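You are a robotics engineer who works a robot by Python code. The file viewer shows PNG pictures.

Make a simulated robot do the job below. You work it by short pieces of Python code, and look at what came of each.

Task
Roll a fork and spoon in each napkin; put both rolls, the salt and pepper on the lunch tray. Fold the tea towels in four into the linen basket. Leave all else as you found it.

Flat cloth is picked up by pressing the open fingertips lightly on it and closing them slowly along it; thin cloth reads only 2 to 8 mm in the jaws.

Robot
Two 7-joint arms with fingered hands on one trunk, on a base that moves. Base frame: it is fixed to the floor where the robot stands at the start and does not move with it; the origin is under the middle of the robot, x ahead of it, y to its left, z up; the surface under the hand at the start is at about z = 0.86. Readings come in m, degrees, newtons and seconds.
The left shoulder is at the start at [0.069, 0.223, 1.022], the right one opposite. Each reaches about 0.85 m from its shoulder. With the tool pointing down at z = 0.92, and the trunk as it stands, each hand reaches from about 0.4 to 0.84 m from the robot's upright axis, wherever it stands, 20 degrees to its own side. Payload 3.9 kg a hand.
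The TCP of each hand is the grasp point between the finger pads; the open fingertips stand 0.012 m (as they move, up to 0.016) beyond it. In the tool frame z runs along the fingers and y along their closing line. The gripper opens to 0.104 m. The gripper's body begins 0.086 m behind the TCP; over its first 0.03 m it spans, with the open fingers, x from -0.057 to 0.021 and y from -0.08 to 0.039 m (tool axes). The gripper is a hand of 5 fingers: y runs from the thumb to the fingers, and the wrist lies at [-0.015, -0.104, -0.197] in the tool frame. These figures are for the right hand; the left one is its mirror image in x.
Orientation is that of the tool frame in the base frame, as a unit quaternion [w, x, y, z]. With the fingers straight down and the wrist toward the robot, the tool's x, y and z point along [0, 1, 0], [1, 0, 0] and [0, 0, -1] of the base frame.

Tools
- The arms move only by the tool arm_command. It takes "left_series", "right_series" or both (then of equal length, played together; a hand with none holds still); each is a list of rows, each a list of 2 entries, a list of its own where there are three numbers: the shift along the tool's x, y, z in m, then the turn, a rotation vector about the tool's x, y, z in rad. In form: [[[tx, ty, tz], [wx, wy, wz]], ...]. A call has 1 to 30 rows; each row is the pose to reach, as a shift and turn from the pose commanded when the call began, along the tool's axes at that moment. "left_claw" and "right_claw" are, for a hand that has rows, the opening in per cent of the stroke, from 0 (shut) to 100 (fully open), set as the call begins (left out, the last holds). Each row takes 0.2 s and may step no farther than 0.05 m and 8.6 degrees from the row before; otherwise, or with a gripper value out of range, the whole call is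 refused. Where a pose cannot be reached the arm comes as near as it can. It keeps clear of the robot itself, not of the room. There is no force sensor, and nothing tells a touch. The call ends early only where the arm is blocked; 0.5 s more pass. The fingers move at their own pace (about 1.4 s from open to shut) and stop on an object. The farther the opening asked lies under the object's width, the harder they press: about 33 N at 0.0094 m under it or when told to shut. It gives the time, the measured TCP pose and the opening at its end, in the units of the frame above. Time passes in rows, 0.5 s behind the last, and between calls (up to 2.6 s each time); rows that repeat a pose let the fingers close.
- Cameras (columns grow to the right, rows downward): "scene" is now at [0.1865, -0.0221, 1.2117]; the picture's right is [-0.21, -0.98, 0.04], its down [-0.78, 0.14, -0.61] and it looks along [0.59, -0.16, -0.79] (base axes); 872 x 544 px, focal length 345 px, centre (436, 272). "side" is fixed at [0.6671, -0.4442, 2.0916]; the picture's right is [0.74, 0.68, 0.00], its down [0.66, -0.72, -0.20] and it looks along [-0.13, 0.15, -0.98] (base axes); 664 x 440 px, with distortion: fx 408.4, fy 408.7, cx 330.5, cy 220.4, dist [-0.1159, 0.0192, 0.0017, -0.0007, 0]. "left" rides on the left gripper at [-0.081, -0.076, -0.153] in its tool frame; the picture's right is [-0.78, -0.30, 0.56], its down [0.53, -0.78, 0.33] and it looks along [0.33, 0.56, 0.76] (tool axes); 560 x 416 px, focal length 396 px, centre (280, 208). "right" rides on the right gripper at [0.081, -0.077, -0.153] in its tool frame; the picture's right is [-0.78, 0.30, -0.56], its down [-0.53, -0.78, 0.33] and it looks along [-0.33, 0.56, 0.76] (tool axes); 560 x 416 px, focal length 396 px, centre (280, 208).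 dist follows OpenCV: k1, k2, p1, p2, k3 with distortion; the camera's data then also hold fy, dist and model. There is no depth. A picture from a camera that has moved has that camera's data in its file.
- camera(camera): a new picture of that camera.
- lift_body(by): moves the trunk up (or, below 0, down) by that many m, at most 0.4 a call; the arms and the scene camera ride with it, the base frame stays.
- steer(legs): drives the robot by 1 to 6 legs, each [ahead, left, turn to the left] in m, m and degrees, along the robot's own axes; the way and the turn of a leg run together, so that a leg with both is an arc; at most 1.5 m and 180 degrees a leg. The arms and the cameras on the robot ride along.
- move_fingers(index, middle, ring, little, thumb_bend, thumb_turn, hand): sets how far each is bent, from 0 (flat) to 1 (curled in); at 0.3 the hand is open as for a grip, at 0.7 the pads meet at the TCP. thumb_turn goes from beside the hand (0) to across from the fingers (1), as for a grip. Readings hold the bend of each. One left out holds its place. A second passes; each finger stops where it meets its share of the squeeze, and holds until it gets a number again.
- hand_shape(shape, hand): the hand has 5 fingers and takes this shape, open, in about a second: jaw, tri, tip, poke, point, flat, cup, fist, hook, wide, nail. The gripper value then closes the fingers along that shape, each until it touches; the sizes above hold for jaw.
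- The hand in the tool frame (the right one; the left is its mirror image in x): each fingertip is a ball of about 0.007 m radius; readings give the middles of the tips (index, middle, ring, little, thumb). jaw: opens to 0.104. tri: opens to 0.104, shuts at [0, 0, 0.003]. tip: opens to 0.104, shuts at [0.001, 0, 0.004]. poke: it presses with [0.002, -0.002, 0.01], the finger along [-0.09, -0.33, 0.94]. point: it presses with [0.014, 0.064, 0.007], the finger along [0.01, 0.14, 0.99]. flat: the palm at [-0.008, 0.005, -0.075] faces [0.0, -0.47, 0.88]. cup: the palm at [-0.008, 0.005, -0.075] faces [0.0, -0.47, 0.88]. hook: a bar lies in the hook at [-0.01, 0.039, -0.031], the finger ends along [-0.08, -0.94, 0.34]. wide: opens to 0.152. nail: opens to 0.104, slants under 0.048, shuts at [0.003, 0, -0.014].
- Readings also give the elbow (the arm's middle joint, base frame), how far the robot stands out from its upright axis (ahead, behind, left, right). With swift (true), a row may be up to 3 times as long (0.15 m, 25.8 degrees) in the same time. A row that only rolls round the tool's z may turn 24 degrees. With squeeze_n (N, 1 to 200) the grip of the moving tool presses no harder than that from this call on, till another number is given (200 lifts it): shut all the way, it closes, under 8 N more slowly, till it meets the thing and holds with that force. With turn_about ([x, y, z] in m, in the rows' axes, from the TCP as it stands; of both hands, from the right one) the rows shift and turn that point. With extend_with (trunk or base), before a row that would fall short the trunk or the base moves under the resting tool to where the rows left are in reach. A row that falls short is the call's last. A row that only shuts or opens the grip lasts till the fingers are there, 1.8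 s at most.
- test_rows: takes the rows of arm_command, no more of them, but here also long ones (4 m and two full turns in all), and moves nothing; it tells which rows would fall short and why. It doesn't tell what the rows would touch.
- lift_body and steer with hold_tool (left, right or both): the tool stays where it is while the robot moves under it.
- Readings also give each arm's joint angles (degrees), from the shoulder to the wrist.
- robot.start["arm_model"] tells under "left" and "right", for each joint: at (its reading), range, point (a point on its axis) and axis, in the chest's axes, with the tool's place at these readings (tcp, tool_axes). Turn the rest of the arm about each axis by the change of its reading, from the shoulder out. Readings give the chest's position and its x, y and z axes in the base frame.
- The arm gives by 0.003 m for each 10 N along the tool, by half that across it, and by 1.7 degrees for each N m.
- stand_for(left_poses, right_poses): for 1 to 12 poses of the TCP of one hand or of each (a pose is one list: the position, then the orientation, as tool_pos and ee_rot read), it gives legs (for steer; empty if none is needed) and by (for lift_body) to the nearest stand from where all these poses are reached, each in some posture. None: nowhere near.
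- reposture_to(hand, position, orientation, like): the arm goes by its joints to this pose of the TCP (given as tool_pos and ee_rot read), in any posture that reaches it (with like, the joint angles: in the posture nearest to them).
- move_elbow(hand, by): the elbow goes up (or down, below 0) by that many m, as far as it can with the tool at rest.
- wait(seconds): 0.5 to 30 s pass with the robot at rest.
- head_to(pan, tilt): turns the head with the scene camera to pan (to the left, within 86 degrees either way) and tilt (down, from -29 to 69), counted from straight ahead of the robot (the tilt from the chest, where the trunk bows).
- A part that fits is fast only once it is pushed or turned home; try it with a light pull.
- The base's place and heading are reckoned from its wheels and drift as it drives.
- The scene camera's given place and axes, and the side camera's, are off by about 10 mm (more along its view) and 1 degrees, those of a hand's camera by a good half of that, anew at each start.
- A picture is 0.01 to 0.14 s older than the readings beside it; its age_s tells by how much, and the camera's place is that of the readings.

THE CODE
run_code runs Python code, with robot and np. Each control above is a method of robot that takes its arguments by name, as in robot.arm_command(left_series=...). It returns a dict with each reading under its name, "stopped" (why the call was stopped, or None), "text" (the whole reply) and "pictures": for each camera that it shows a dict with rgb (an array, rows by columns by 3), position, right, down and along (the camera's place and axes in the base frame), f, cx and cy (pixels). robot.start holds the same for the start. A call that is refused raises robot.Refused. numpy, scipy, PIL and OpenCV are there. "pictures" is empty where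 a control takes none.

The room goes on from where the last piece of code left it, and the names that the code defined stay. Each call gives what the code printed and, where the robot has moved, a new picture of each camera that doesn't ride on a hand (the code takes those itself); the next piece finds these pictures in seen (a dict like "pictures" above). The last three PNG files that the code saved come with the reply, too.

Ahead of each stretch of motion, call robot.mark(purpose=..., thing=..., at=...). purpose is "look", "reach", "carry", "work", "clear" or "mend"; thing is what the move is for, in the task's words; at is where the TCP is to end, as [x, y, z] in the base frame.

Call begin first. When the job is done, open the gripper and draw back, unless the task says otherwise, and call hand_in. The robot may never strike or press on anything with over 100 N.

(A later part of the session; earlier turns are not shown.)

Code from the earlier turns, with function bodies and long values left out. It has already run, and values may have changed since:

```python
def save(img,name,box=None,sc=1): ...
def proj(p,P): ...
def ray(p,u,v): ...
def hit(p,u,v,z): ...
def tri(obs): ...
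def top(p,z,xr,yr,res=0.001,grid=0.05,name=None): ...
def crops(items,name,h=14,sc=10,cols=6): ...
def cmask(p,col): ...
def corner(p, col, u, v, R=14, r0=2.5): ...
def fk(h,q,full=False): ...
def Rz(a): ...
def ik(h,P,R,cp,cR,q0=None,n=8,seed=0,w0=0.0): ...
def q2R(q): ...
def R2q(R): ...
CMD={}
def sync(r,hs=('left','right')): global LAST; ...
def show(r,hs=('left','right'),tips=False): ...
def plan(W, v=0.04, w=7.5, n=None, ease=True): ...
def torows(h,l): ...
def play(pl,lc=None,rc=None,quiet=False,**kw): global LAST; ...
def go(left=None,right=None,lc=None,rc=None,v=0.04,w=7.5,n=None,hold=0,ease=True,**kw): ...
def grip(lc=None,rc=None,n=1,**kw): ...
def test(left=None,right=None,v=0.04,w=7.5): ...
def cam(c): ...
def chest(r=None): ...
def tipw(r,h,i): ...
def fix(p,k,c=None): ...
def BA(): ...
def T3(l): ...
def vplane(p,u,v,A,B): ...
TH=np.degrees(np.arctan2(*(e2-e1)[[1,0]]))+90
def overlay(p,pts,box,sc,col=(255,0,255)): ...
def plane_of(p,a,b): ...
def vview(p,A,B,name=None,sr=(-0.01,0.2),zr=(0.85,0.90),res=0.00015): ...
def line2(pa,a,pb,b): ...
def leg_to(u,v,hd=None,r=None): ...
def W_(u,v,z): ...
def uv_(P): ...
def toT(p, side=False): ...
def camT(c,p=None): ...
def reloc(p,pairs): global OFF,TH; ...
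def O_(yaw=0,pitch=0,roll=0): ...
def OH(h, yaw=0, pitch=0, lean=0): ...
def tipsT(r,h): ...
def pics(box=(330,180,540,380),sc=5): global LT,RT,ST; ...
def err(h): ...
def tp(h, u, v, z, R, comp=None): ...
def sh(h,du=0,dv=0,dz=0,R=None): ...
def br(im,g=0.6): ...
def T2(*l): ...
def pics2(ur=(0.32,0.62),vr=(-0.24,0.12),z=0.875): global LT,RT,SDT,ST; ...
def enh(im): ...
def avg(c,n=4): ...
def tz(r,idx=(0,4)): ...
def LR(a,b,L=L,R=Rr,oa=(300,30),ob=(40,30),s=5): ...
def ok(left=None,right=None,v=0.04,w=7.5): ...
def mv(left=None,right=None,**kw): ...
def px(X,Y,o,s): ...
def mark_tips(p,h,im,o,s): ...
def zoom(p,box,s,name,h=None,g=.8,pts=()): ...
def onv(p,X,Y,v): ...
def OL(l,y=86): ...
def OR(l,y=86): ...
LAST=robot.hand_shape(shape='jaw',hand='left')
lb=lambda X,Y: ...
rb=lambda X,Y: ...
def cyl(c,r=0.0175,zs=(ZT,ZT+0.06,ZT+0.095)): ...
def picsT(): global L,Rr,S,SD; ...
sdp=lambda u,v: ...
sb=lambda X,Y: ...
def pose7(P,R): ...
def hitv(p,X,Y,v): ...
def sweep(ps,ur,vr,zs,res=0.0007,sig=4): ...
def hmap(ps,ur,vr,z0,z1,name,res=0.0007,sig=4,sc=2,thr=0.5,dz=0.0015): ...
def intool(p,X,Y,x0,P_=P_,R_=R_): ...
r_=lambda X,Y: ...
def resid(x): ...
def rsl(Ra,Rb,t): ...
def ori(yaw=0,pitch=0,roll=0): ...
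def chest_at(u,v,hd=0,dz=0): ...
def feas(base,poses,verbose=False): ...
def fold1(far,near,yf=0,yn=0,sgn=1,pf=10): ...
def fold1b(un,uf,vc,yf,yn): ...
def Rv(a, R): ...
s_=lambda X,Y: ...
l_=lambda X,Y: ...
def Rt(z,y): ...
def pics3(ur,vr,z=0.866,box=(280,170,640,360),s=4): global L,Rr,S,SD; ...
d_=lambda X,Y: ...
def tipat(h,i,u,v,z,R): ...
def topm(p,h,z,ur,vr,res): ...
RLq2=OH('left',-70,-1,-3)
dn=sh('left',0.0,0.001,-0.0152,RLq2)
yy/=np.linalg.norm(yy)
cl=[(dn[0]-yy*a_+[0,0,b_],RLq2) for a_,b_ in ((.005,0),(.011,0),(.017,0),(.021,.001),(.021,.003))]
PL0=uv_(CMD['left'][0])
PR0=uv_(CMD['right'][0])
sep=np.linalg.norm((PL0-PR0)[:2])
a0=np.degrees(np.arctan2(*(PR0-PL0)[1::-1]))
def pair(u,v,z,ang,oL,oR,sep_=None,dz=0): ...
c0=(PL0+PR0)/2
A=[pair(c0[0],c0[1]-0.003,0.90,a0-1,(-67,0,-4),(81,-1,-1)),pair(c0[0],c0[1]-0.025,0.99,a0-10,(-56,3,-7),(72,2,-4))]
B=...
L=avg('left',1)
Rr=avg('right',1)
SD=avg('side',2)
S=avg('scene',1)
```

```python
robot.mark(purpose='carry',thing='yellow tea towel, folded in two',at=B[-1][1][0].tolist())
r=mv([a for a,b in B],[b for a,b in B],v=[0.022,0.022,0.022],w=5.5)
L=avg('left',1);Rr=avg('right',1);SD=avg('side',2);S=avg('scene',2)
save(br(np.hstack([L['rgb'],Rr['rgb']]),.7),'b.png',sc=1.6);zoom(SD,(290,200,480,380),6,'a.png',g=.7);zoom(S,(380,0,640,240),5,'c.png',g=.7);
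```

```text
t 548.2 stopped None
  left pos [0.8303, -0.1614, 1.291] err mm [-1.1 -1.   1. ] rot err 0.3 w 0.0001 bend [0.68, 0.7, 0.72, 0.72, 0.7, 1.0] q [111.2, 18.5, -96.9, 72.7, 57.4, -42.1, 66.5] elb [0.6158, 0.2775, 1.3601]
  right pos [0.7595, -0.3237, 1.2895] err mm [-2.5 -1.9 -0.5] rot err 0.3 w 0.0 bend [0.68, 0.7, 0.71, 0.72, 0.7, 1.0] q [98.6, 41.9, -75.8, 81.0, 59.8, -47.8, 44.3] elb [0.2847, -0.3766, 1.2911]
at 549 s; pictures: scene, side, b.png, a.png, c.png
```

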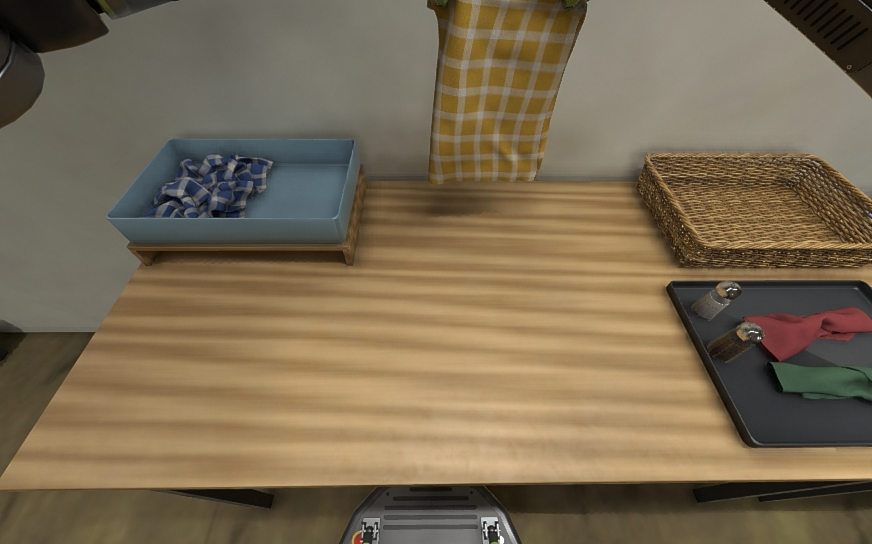

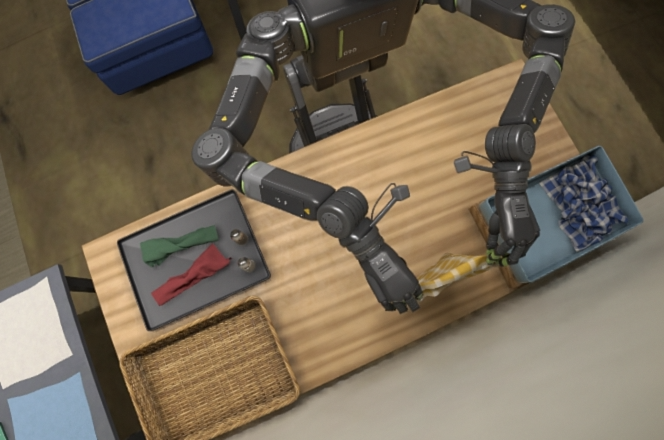

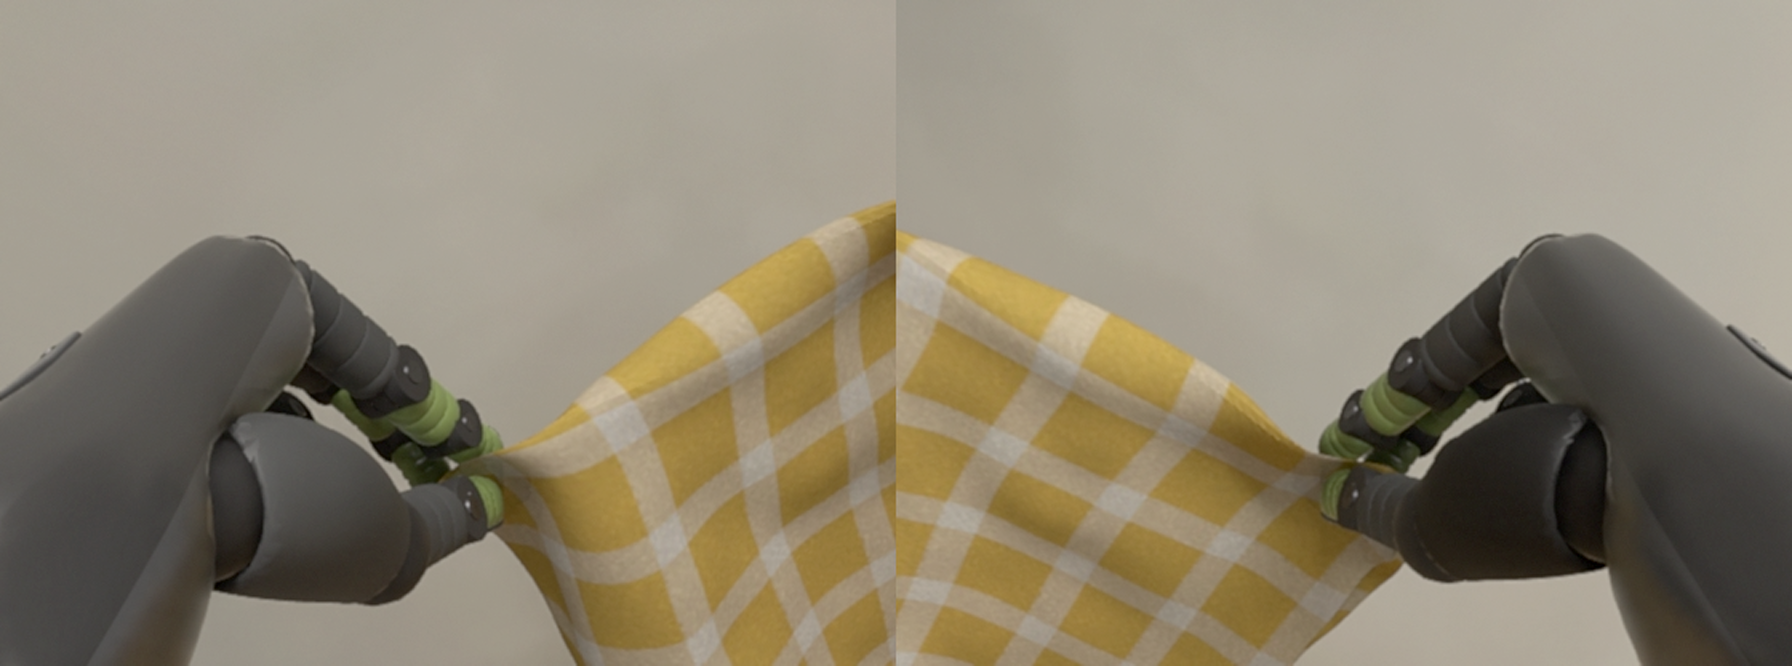

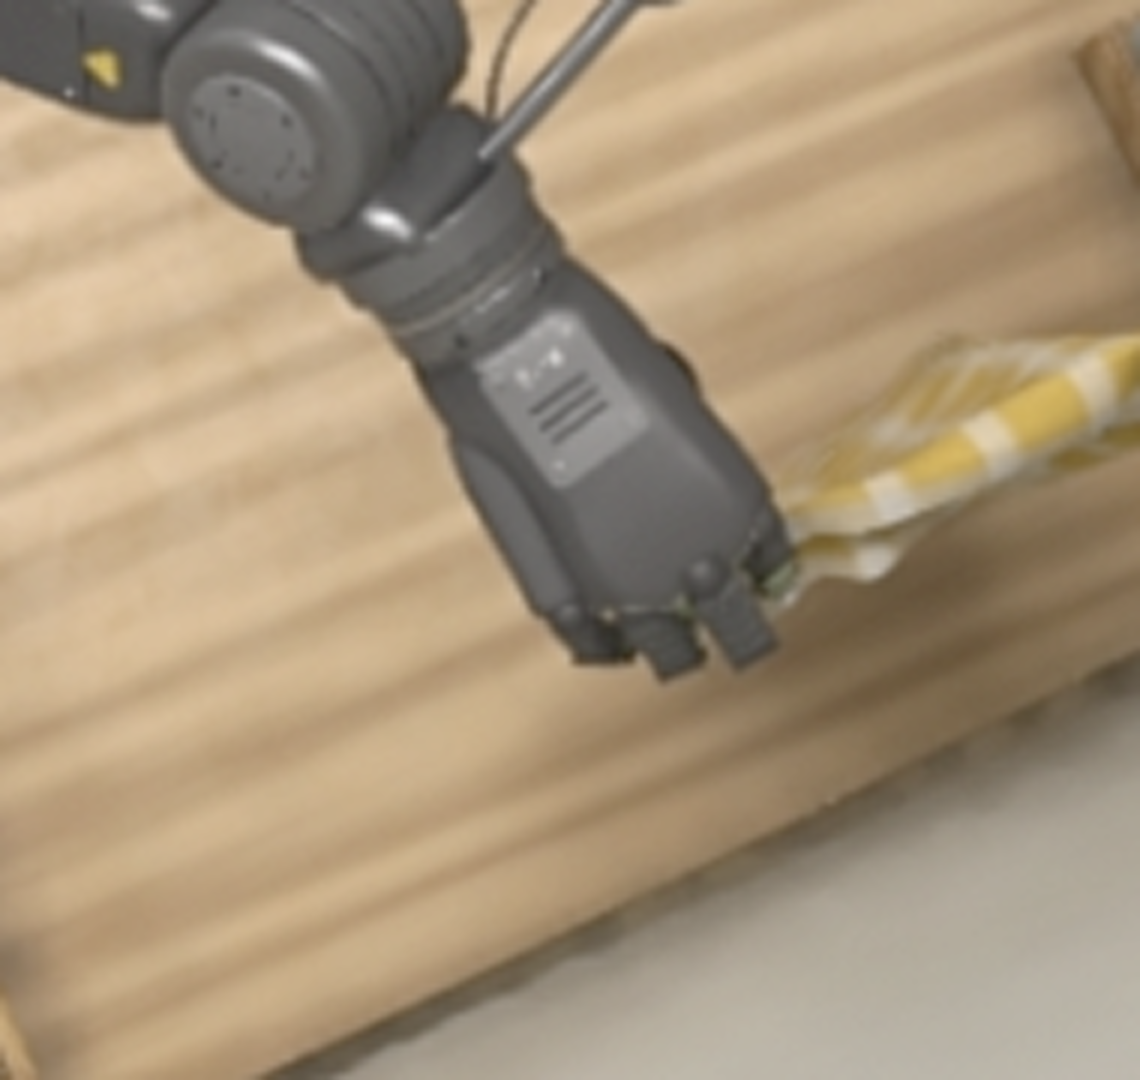

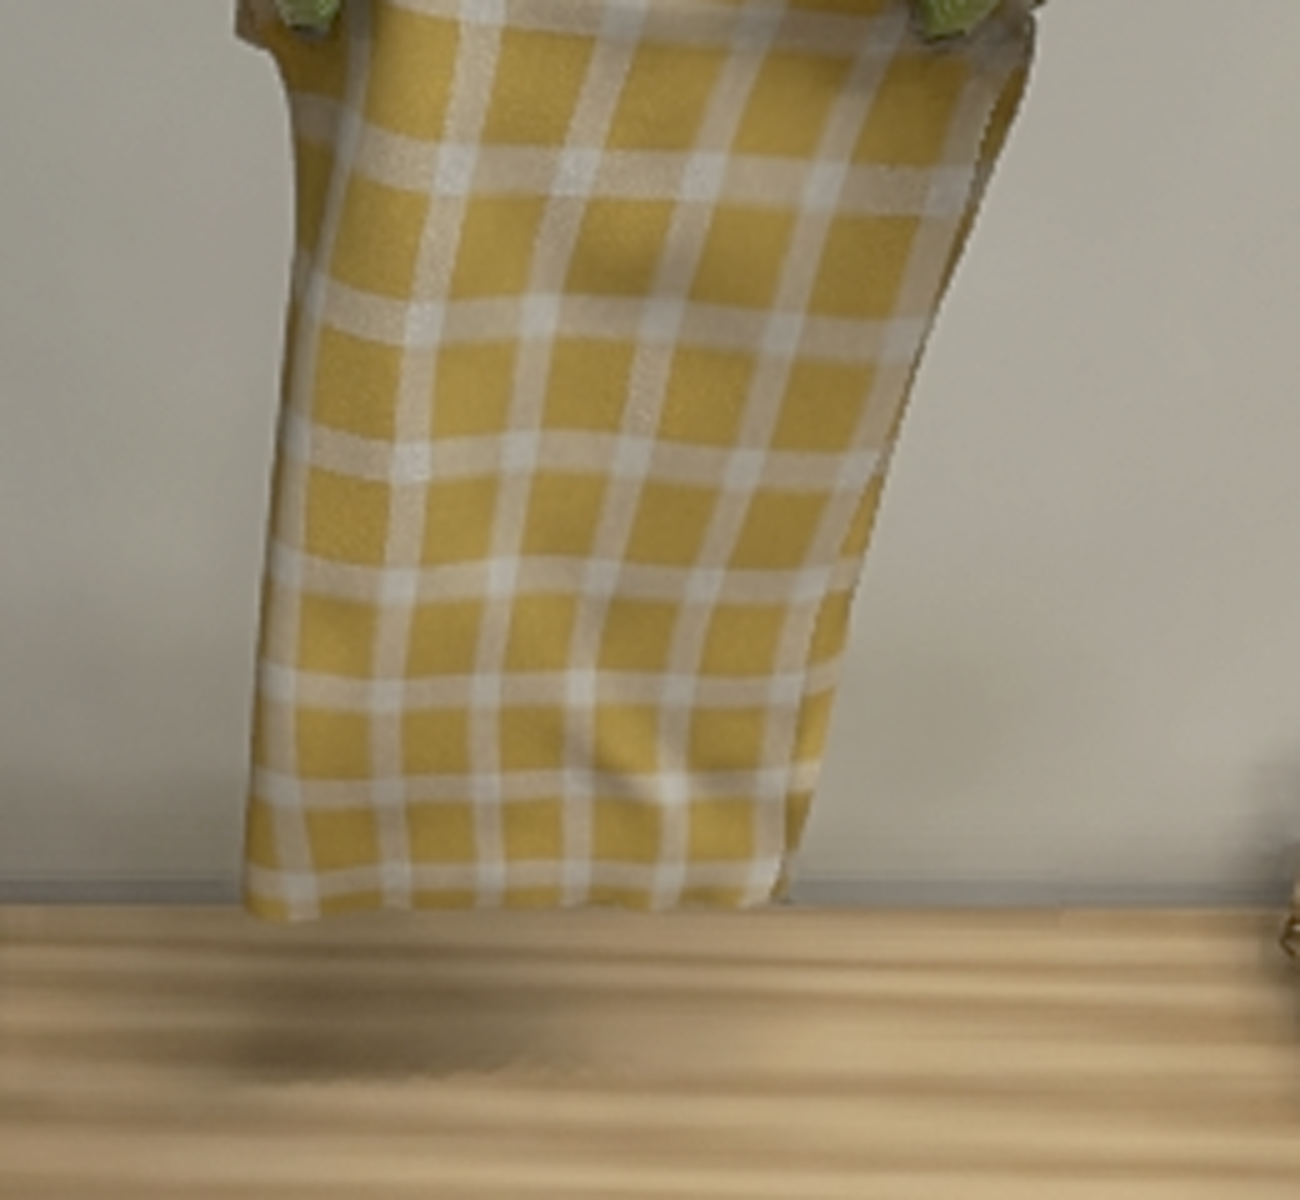

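```python
S=avg('scene',5);SD=avg('side',4)
def hitu(p,x,y,u):
    d=ray(p,x,y);return p['position']+d*(u-p['position'][0])/d[0]
for q in((245,912),(785,900),(850,600),(285,400)):
    print([hitu(S,*px(*q,(380,0),5),u).round(3) for u in(0.81,0.83,0.85)])
zoom(S,(410,80,590,200),8,'c.png',g=.6);zoom(SD,(400,230,520,320),10,'a.png',g=.7,pts=[hitu(S,*px(245,912,(380,0),5),0.83),hitu(S,*px(785,900,(380,0),5),0.83)]);
```

```text
[array([0.81 , 0.191, 0.986]), array([0.83 , 0.191, 0.97 ]), array([0.85 , 0.191, 0.955])]
[array([ 0.81 , -0.028,  0.993]), array([ 0.83 , -0.036,  0.977]), array([ 0.85 , -0.043,  0.962])]
[array([ 0.81 , -0.02 ,  1.119]), array([ 0.83 , -0.027,  1.108]), array([ 0.85 , -0.034,  1.098])]
[array([0.81 , 0.178, 1.184]), array([0.83 , 0.177, 1.175]), array([0.85 , 0.177, 1.167])]
at 549 s; pictures: c.png, a.png
```

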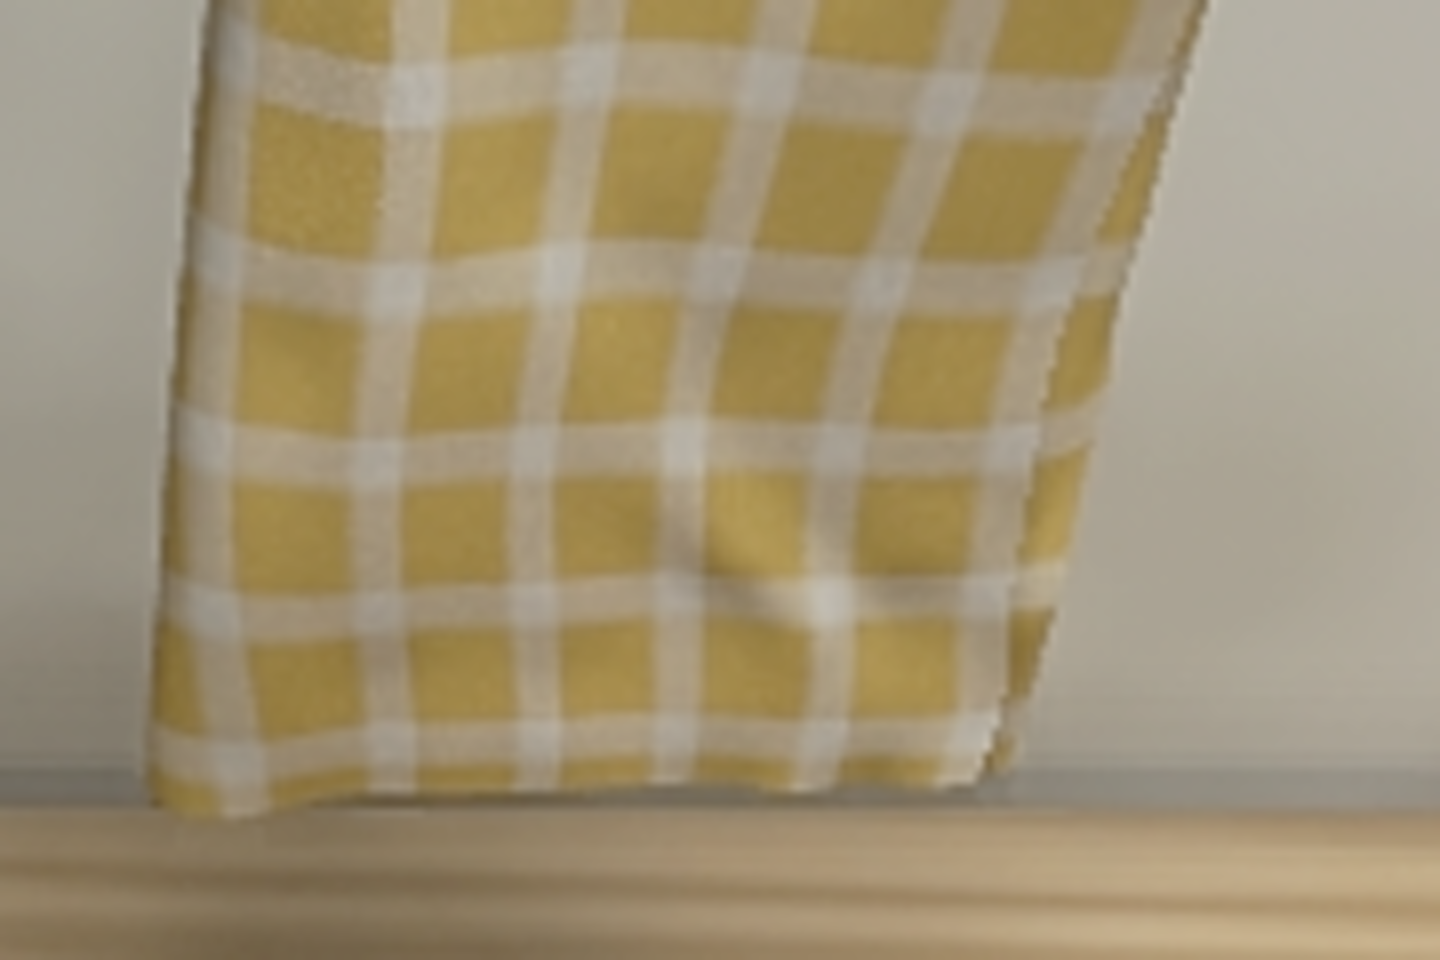

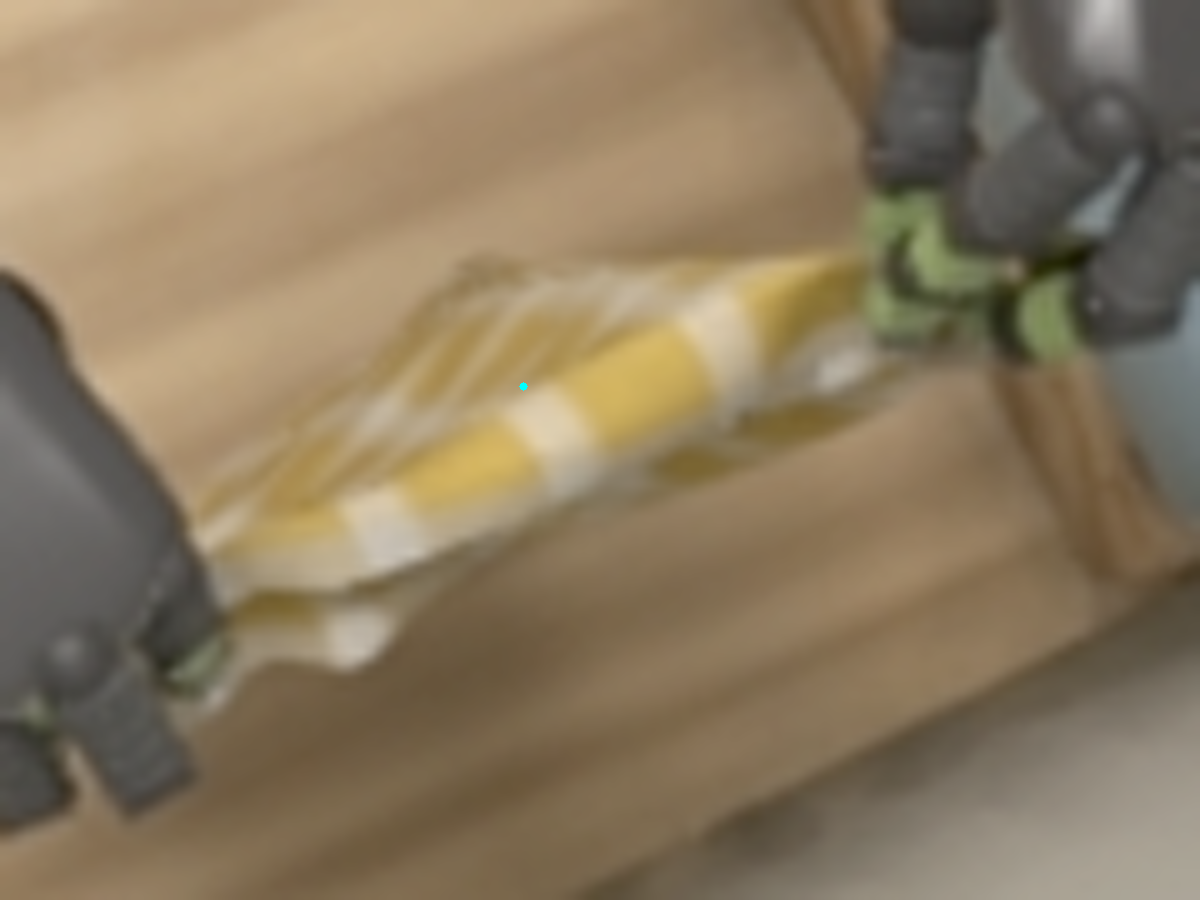

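```python
bL=T2((S,*px(245,912,(380,0),5)),(SD,*px(470,268,(400,230),10)))
robot.mark(purpose='carry',thing='yellow tea towel to the linen basket',at=W_(0.86,-0.615,1.29).tolist())
r=robot.steer(legs=[leg_to(0.18,-0.428,hd=TH)]);sync(r);print(r['time'],r['stopped'],uv_([*r['robot x, y, heading'][:2],0]),r['robot x, y, heading'][2]-TH,uv_(r['left_tool_pos']),uv_(r['right_tool_pos']))
S=avg('scene',3);SD=avg('side',3)
zoom(S,(300,0,680,300),4,'c.png',g=.65);zoom(SD,(60,230,340,440),5,'a.png',g=.7);
```

```text
[0.7949 0.1881 0.996 ] [[1.5, 0.6], [1.2, -0.3]]
553.5 None [ 0.18222332 -0.44162663  0.        ] 0.36399428987419924 [ 0.86051874 -0.44630156  1.2901    ] [ 0.85939302 -0.62192532  1.2919    ]
at 554 s; pictures: scene, side, c.png, a.png
```

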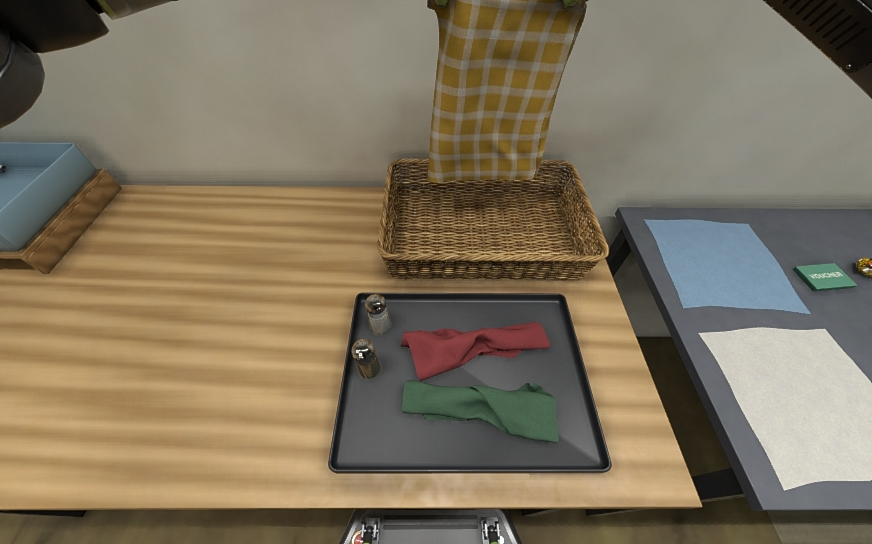

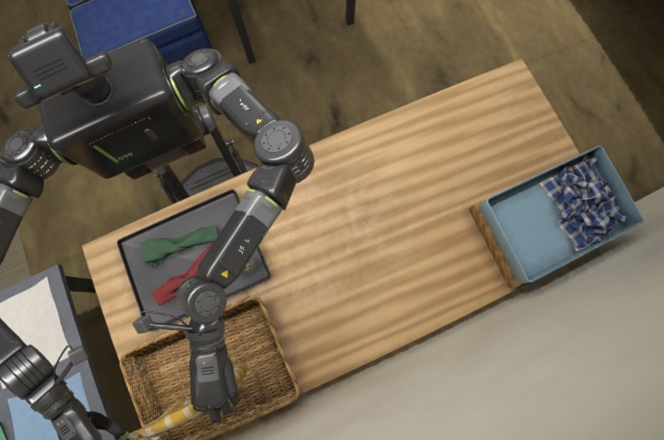

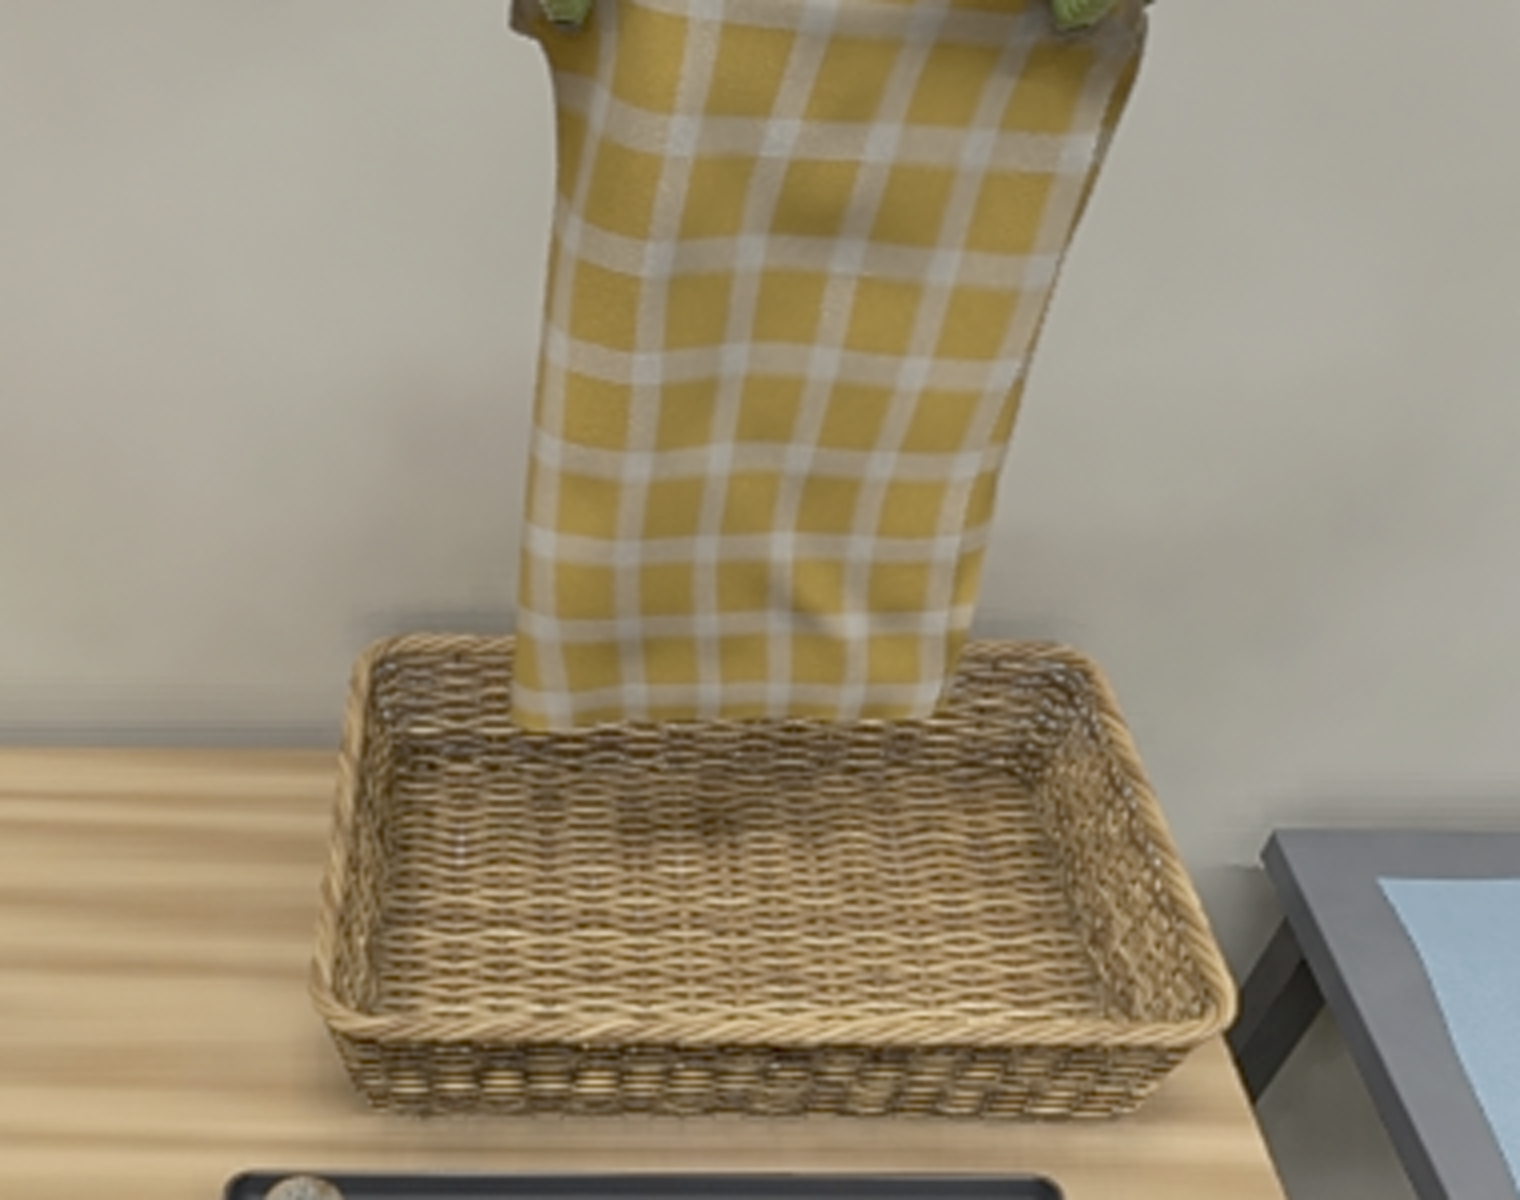

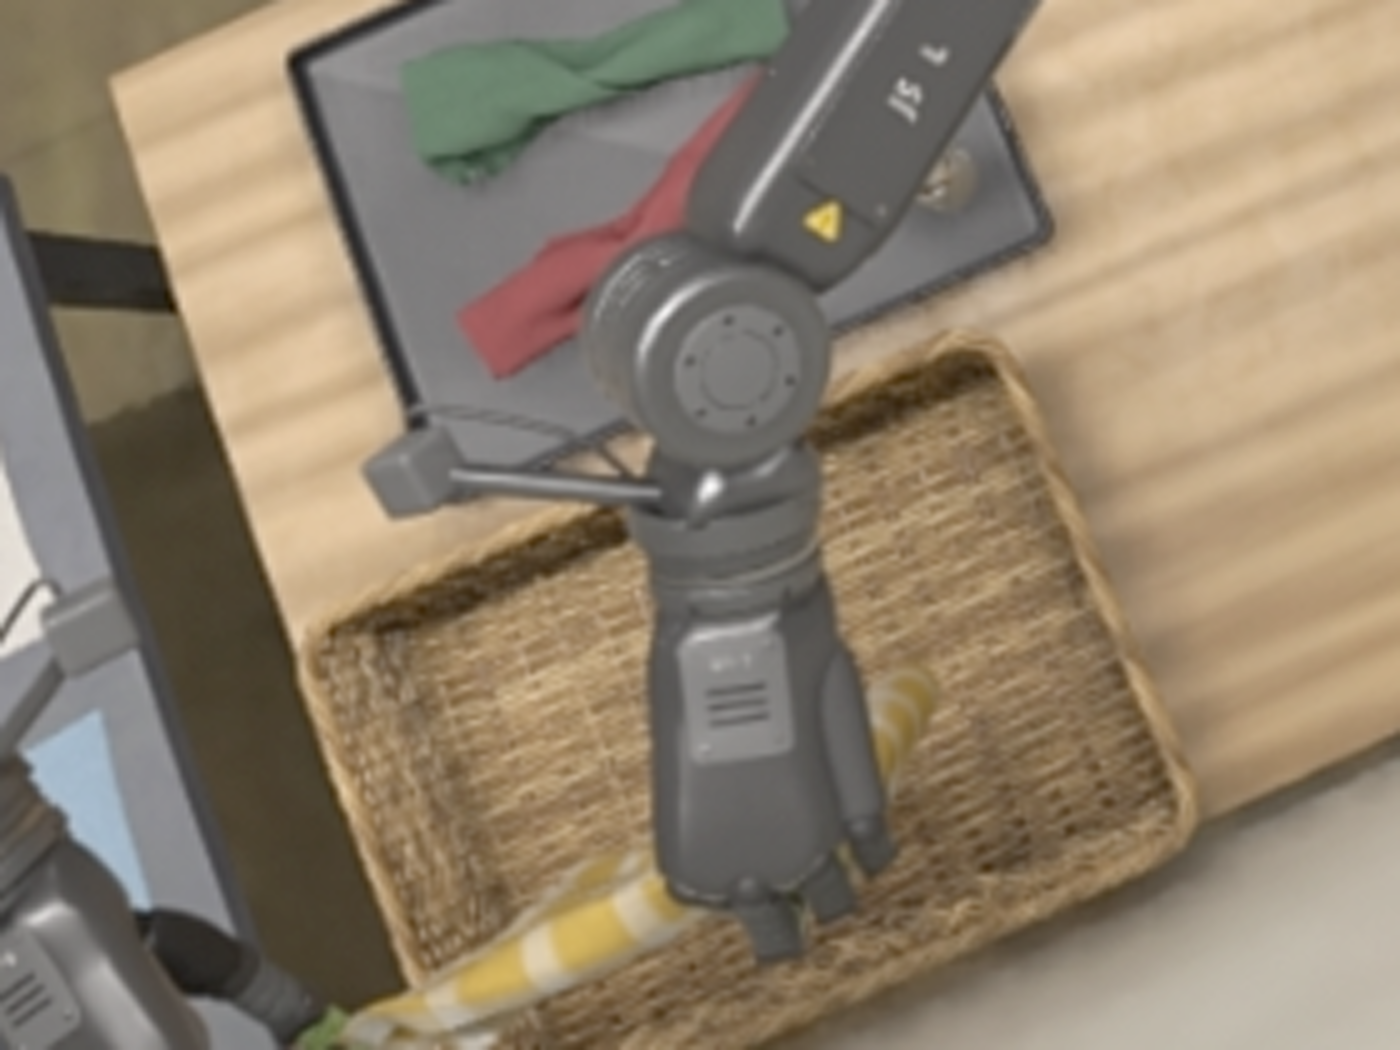

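```python
print([hit(S,*px(*q,(300,0),4),0.868).round(3).tolist() for q in((405,770),(1015,770),(375,1012),(1105,1012))])
print([hit(S,*px(*q,(300,0),4),0.953).round(3).tolist() for q in((385,642),(1085,650),(322,1020),(1228,1022))])
vc=-0.527;u0=0.905
PH1=[pair(0.918,vc,1.19,-90,(10,32,-10),(4,32,-10)),pair(u0-0.012,vc,1.152,-90,(10,30,-10),(4,30,-10)),pair(u0-0.07,vc,1.112,-90,(10,26,-9),(4,26,-9)),pair(u0-0.135,vc,1.05,-90,(10,19,-8),(4,19,-8)),pair(u0-0.188,vc,0.99,-90,(10,12,-8),(4,12,-8))]
PH2=[pair(0.735,vc,0.962,-90,(10,8,-7),(4,8,-7)),pair(0.79,vc,0.93,-90,(10,4,-6),(4,4,-6)),pair(0.835,vc,0.90,-90,(10,2,-5),(4,2,-5)),pair(0.85,vc,0.883,-90,(10,2,-5),(4,2,-5)),pair(0.875,vc,0.883,-90,(10,2,-5),(4,2,-5))]
good=ok([a for a,b in PH1+PH2],[b for a,b in PH1+PH2]);print(good)
cp,cR=chest()
for h,i in(('left',0),('right',1)):
    q=LAST[h+'_joint angles']
    for w_ in PH1+PH2:
        o=ik(h,*w_[i],cp,cR,q0=q,n=1);q=o[2];print(h,uv_(w_[i][0]).round(2),round(o[0],2),round(o[1]),q.round(),uv_(o[3]).round(2))
```

```text
[[0.952, -0.362, 0.868], [0.957, -0.746, 0.868], [0.752, -0.357, 0.868], [0.755, -0.752, 0.868]]
[[0.963, -0.355, 0.953], [0.961, -0.764, 0.953], [0.674, -0.346, 0.953], [0.675, -0.759, 0.953]]
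True
left [ 0.92 -0.44  1.19] 0.0 36 [ 95.  13. -90.  59.  47. -36.  59.] [ 0.51 -0.16  1.28]
left [ 0.89 -0.44  1.15] 0.0 39 [ 85.  16. -78.  67.  37. -43.  58.] [ 0.51 -0.14  1.23]
left [ 0.84 -0.44  1.11] 0.0 44 [ 79.  21. -75.  83.  31. -54.  63.] [ 0.5  -0.12  1.19]
left [ 0.77 -0.44  1.05] 0.0 47 [ 72.  24. -75.  94.  29. -63.  67.] [ 0.48 -0.1   1.16]
left [ 0.72 -0.44  0.99] 0.0 43 [ 65.  25. -75. 101.  28. -68.  68.] [ 0.47 -0.09  1.12]
left [ 0.74 -0.44  0.96] 0.0 45 [ 65.  22. -75.  92.  31. -66.  64.] [ 0.47 -0.11  1.12]
left [ 0.79 -0.44  0.93] 0.0 37 [ 66.  14. -74.  72.  37. -59.  53.] [ 0.49 -0.15  1.12]
left [ 0.84 -0.44  0.9 ] 0.0 28 [ 67.   5. -74.  50.  43. -51.  41.] [ 0.49 -0.2   1.13]
left [ 0.85 -0.44  0.88] 0.0 24 [ 67.   1. -74.  39.  46. -46.  36.] [ 0.5  -0.23  1.13]
left [ 0.88 -0.44  0.88] 0.0 12 [ 71. -10. -71.  14.  57. -38.  19.] [ 0.5  -0.29  1.15]
right [ 0.92 -0.61  1.19] 0.0 57 [ 86.  34. -72.  69.  48. -39.  43.] [ 0.48 -0.83  1.23]
right [ 0.89 -0.61  1.15] 0.0 60 [ 79.  37. -68.  77.  43. -43.  46.] [ 0.46 -0.84  1.2 ]
right [ 0.84 -0.61  1.11] 0.0 52 [ 73.  43. -66.  92.  38. -50.  53.] [ 0.44 -0.87  1.18]
right [ 0.77 -0.61  1.05] 0.0 41 [ 65.  47. -65. 103.  35. -57.  58.] [ 0.41 -0.89  1.16]
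right [ 0.72 -0.61  0.99] 0.0 34 [ 57.  50. -64. 110.  34. -60.  60.] [ 0.39 -0.9   1.13]
right [ 0.74 -0.61  0.96] 0.0 42 [ 57.  46. -64. 102.  37. -60.  55.] [ 0.4  -0.88  1.12]
right [ 0.79 -0.61  0.93] 0.0 58 [ 58.  36. -63.  82.  42. -57.  44.] [ 0.43 -0.84  1.11]
right [ 0.84 -0.61  0.9 ] 0.0 50 [ 60.  27. -62.  64.  44. -53.  33.] [ 0.46 -0.79  1.11]
right [ 0.85 -0.61  0.88] 0.0 46 [ 60.  23. -61.  56.  45. -49.  29.] [ 0.46 -0.77  1.1 ]
right [ 0.88 -0.61  0.88] 0.0 41 [ 63.  18. -60.  44.  49. -46.  22.] [ 0.48 -0.74  1.11]
at 554 s; pictures: scene, side
```

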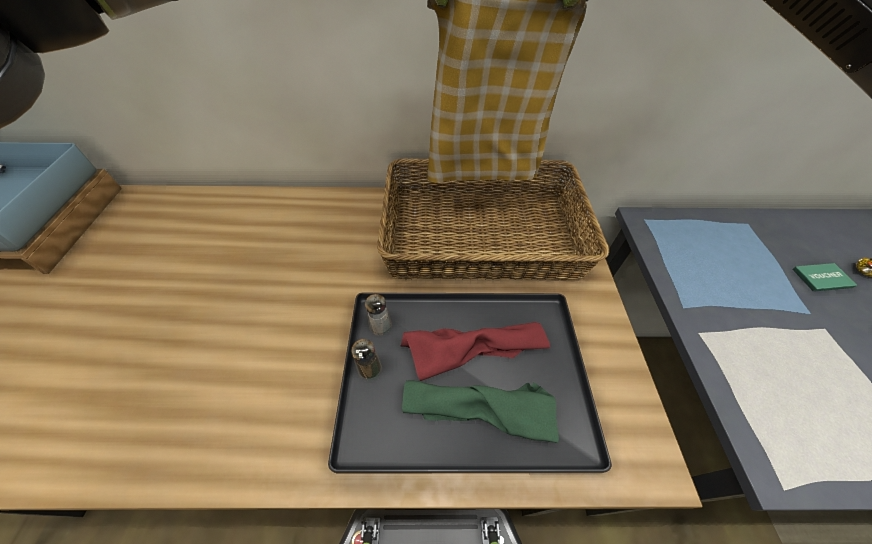

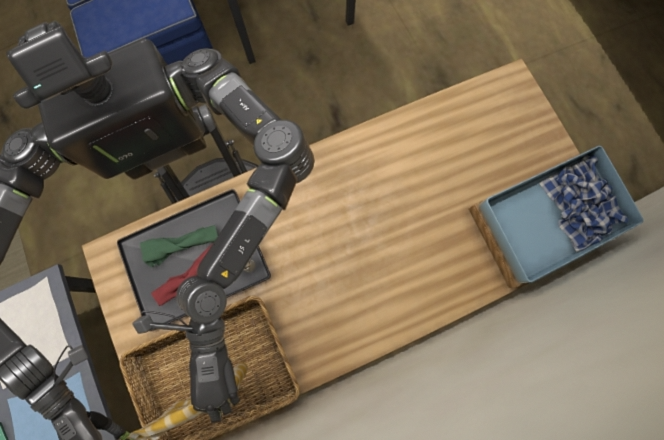

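```python
robot.mark(purpose='work',thing='yellow tea towel, second fold in the linen basket',at=PH1[-1][1][0].tolist())
r=mv([a for a,b in PH1],[b for a,b in PH1],v=[0.022,0.012,0.016,0.02,0.02],w=6)
pics3((0.66,1.0),(-0.78,-0.32),z=0.872)
zoom(S,(360,110,630,290),5,'c.png',g=.65);
```

```text
t 560.1 stopped None
  left pos [0.4824, -0.6846, 0.9903] err mm [-1.5 -1.9  0.3] rot err 0.2 w 0.0001 bend [0.68, 0.7, 0.72, 0.72, 0.7, 1.0] q [88.3, 25.0, -104.3, 101.2, 34.0, -56.9, 91.0] elb [0.4146, -0.2773, 1.2389]
  right pos [0.4151, -0.8468, 0.9894] err mm [ 0.6 -2.7 -0.6] rot err 0.2 w 0.0 bend [0.68, 0.7, 0.71, 0.72, 0.7, 1.0] q [71.1, 52.7, -83.1, 109.7, 34.9, -54.2, 70.2] elb [0.0034, -0.9885, 1.1856]
at 560 s; pictures: scene, side, a.png, b.png, c.png
```

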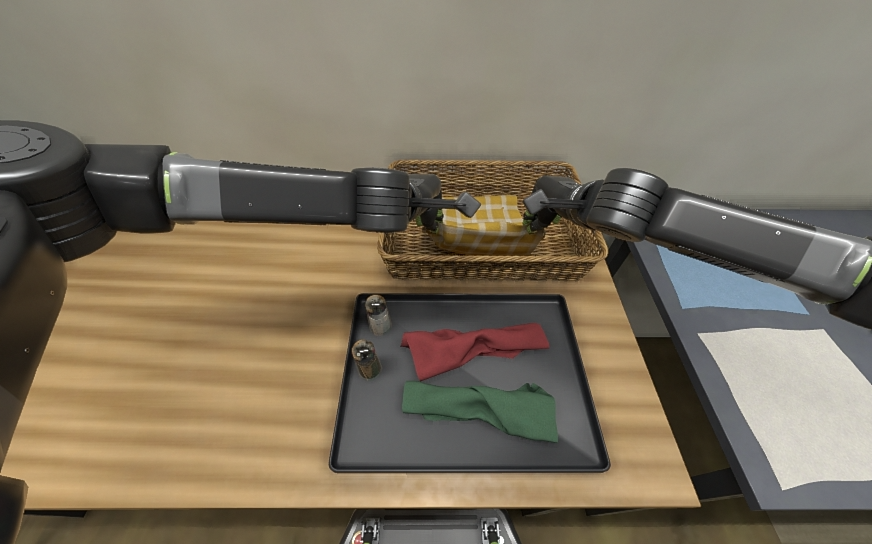

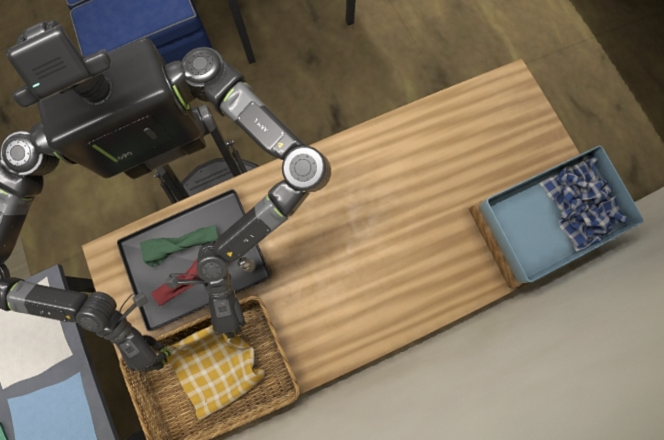

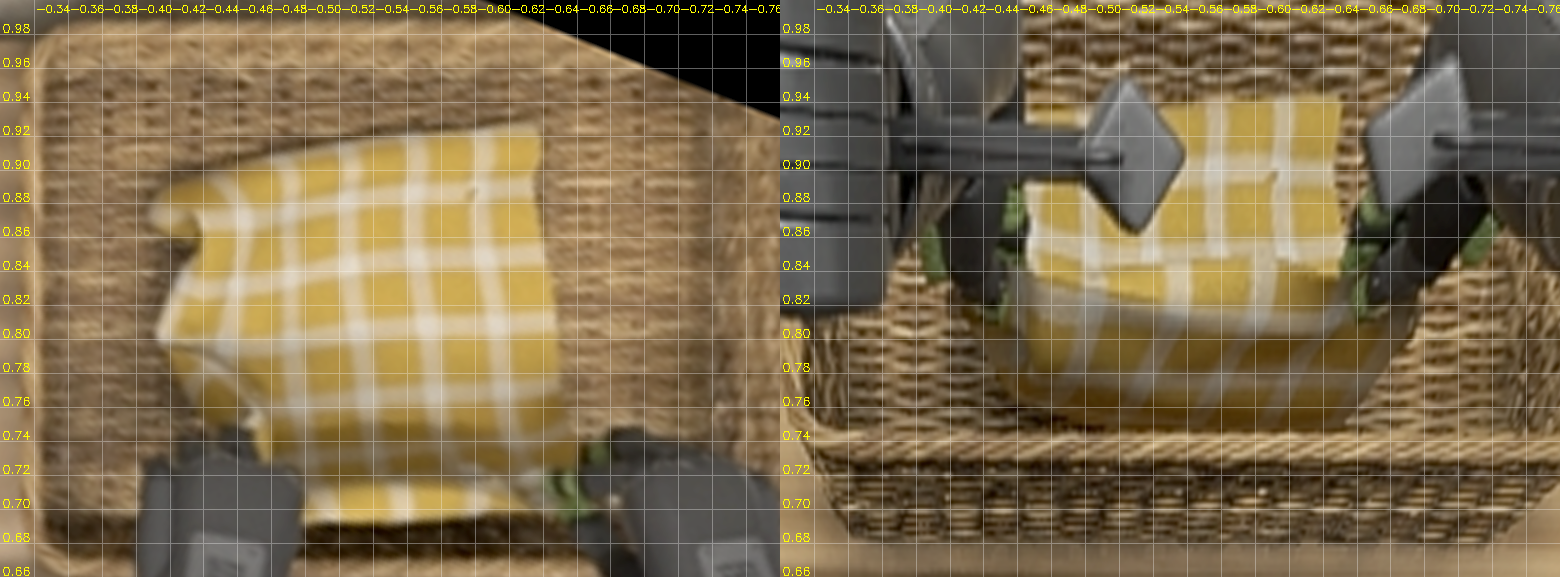

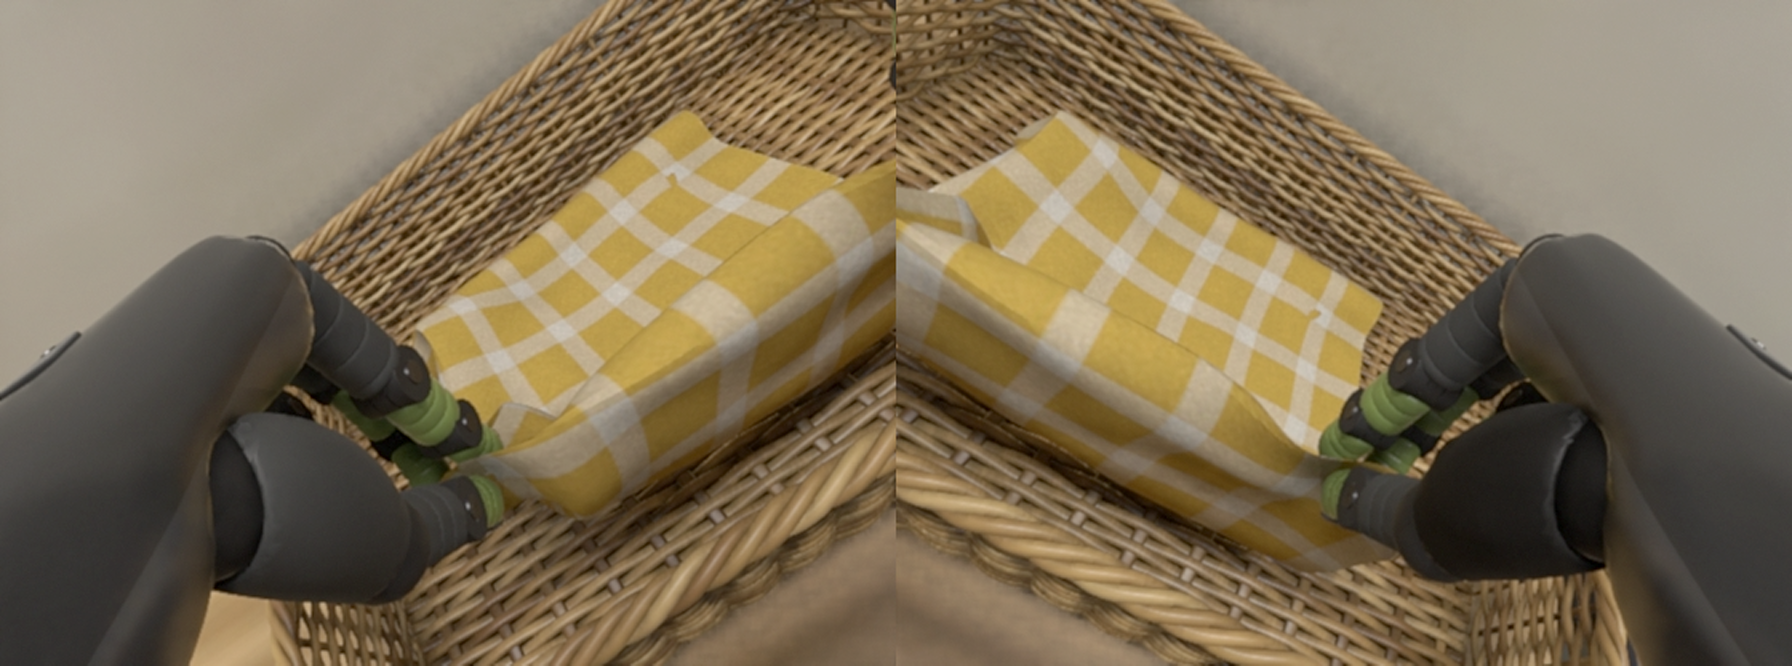

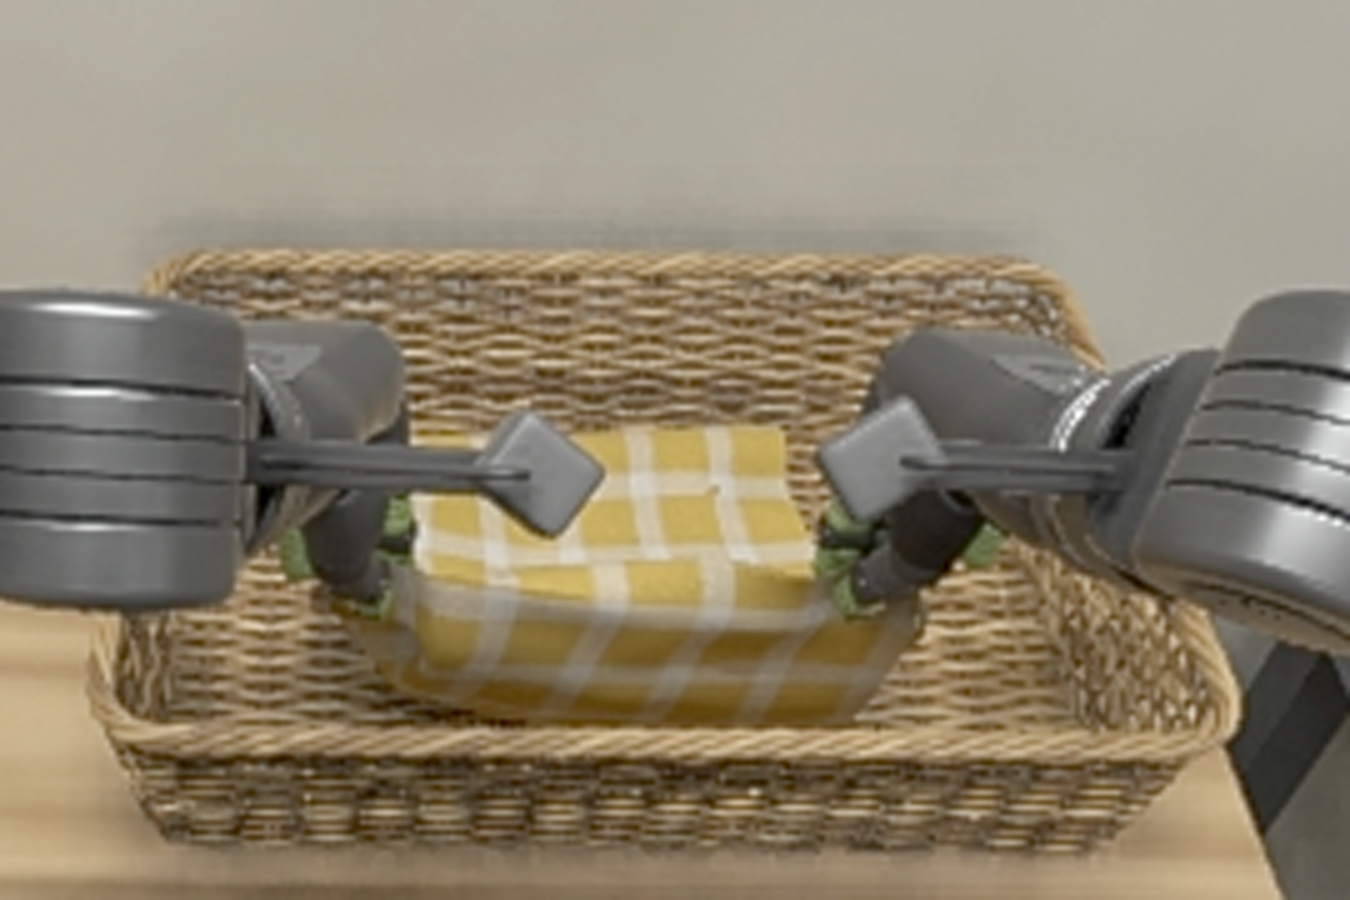

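```python
L=avg('left',3);Rr=avg('right',3);SD=avg('side',5)
fr=T2((L,688/1.6,112/1.6),(Rr,(1382-896)/1.6,302/1.6));fl=T2((L,415/1.6,333/1.6),(Rr,(1060-896)/1.6,110/1.6))
T2((L,675/1.6,175/1.6),(Rr,(1315-896)/1.6,315/1.6))
a=zoom(L,(230,50,560,330),4,'a.png',g=.7);b=zoom(Rr,(0,50,330,330),4,'b.png',g=.7);zoom(SD,(150,310,290,430),9,'c.png',g=.7);
```

```text
[ 0.9121 -0.6398  0.893 ] [[-0.7, -1.1], [-0.7, 1.0]]
[ 0.8846 -0.4314  0.9051] [[-0.8, -1.2], [-0.9, 1.3]]
[ 0.8815 -0.6062  0.8835] [[0.4, 0.5], [0.3, -0.5]]
at 560 s; pictures: a.png, b.png, c.png
```

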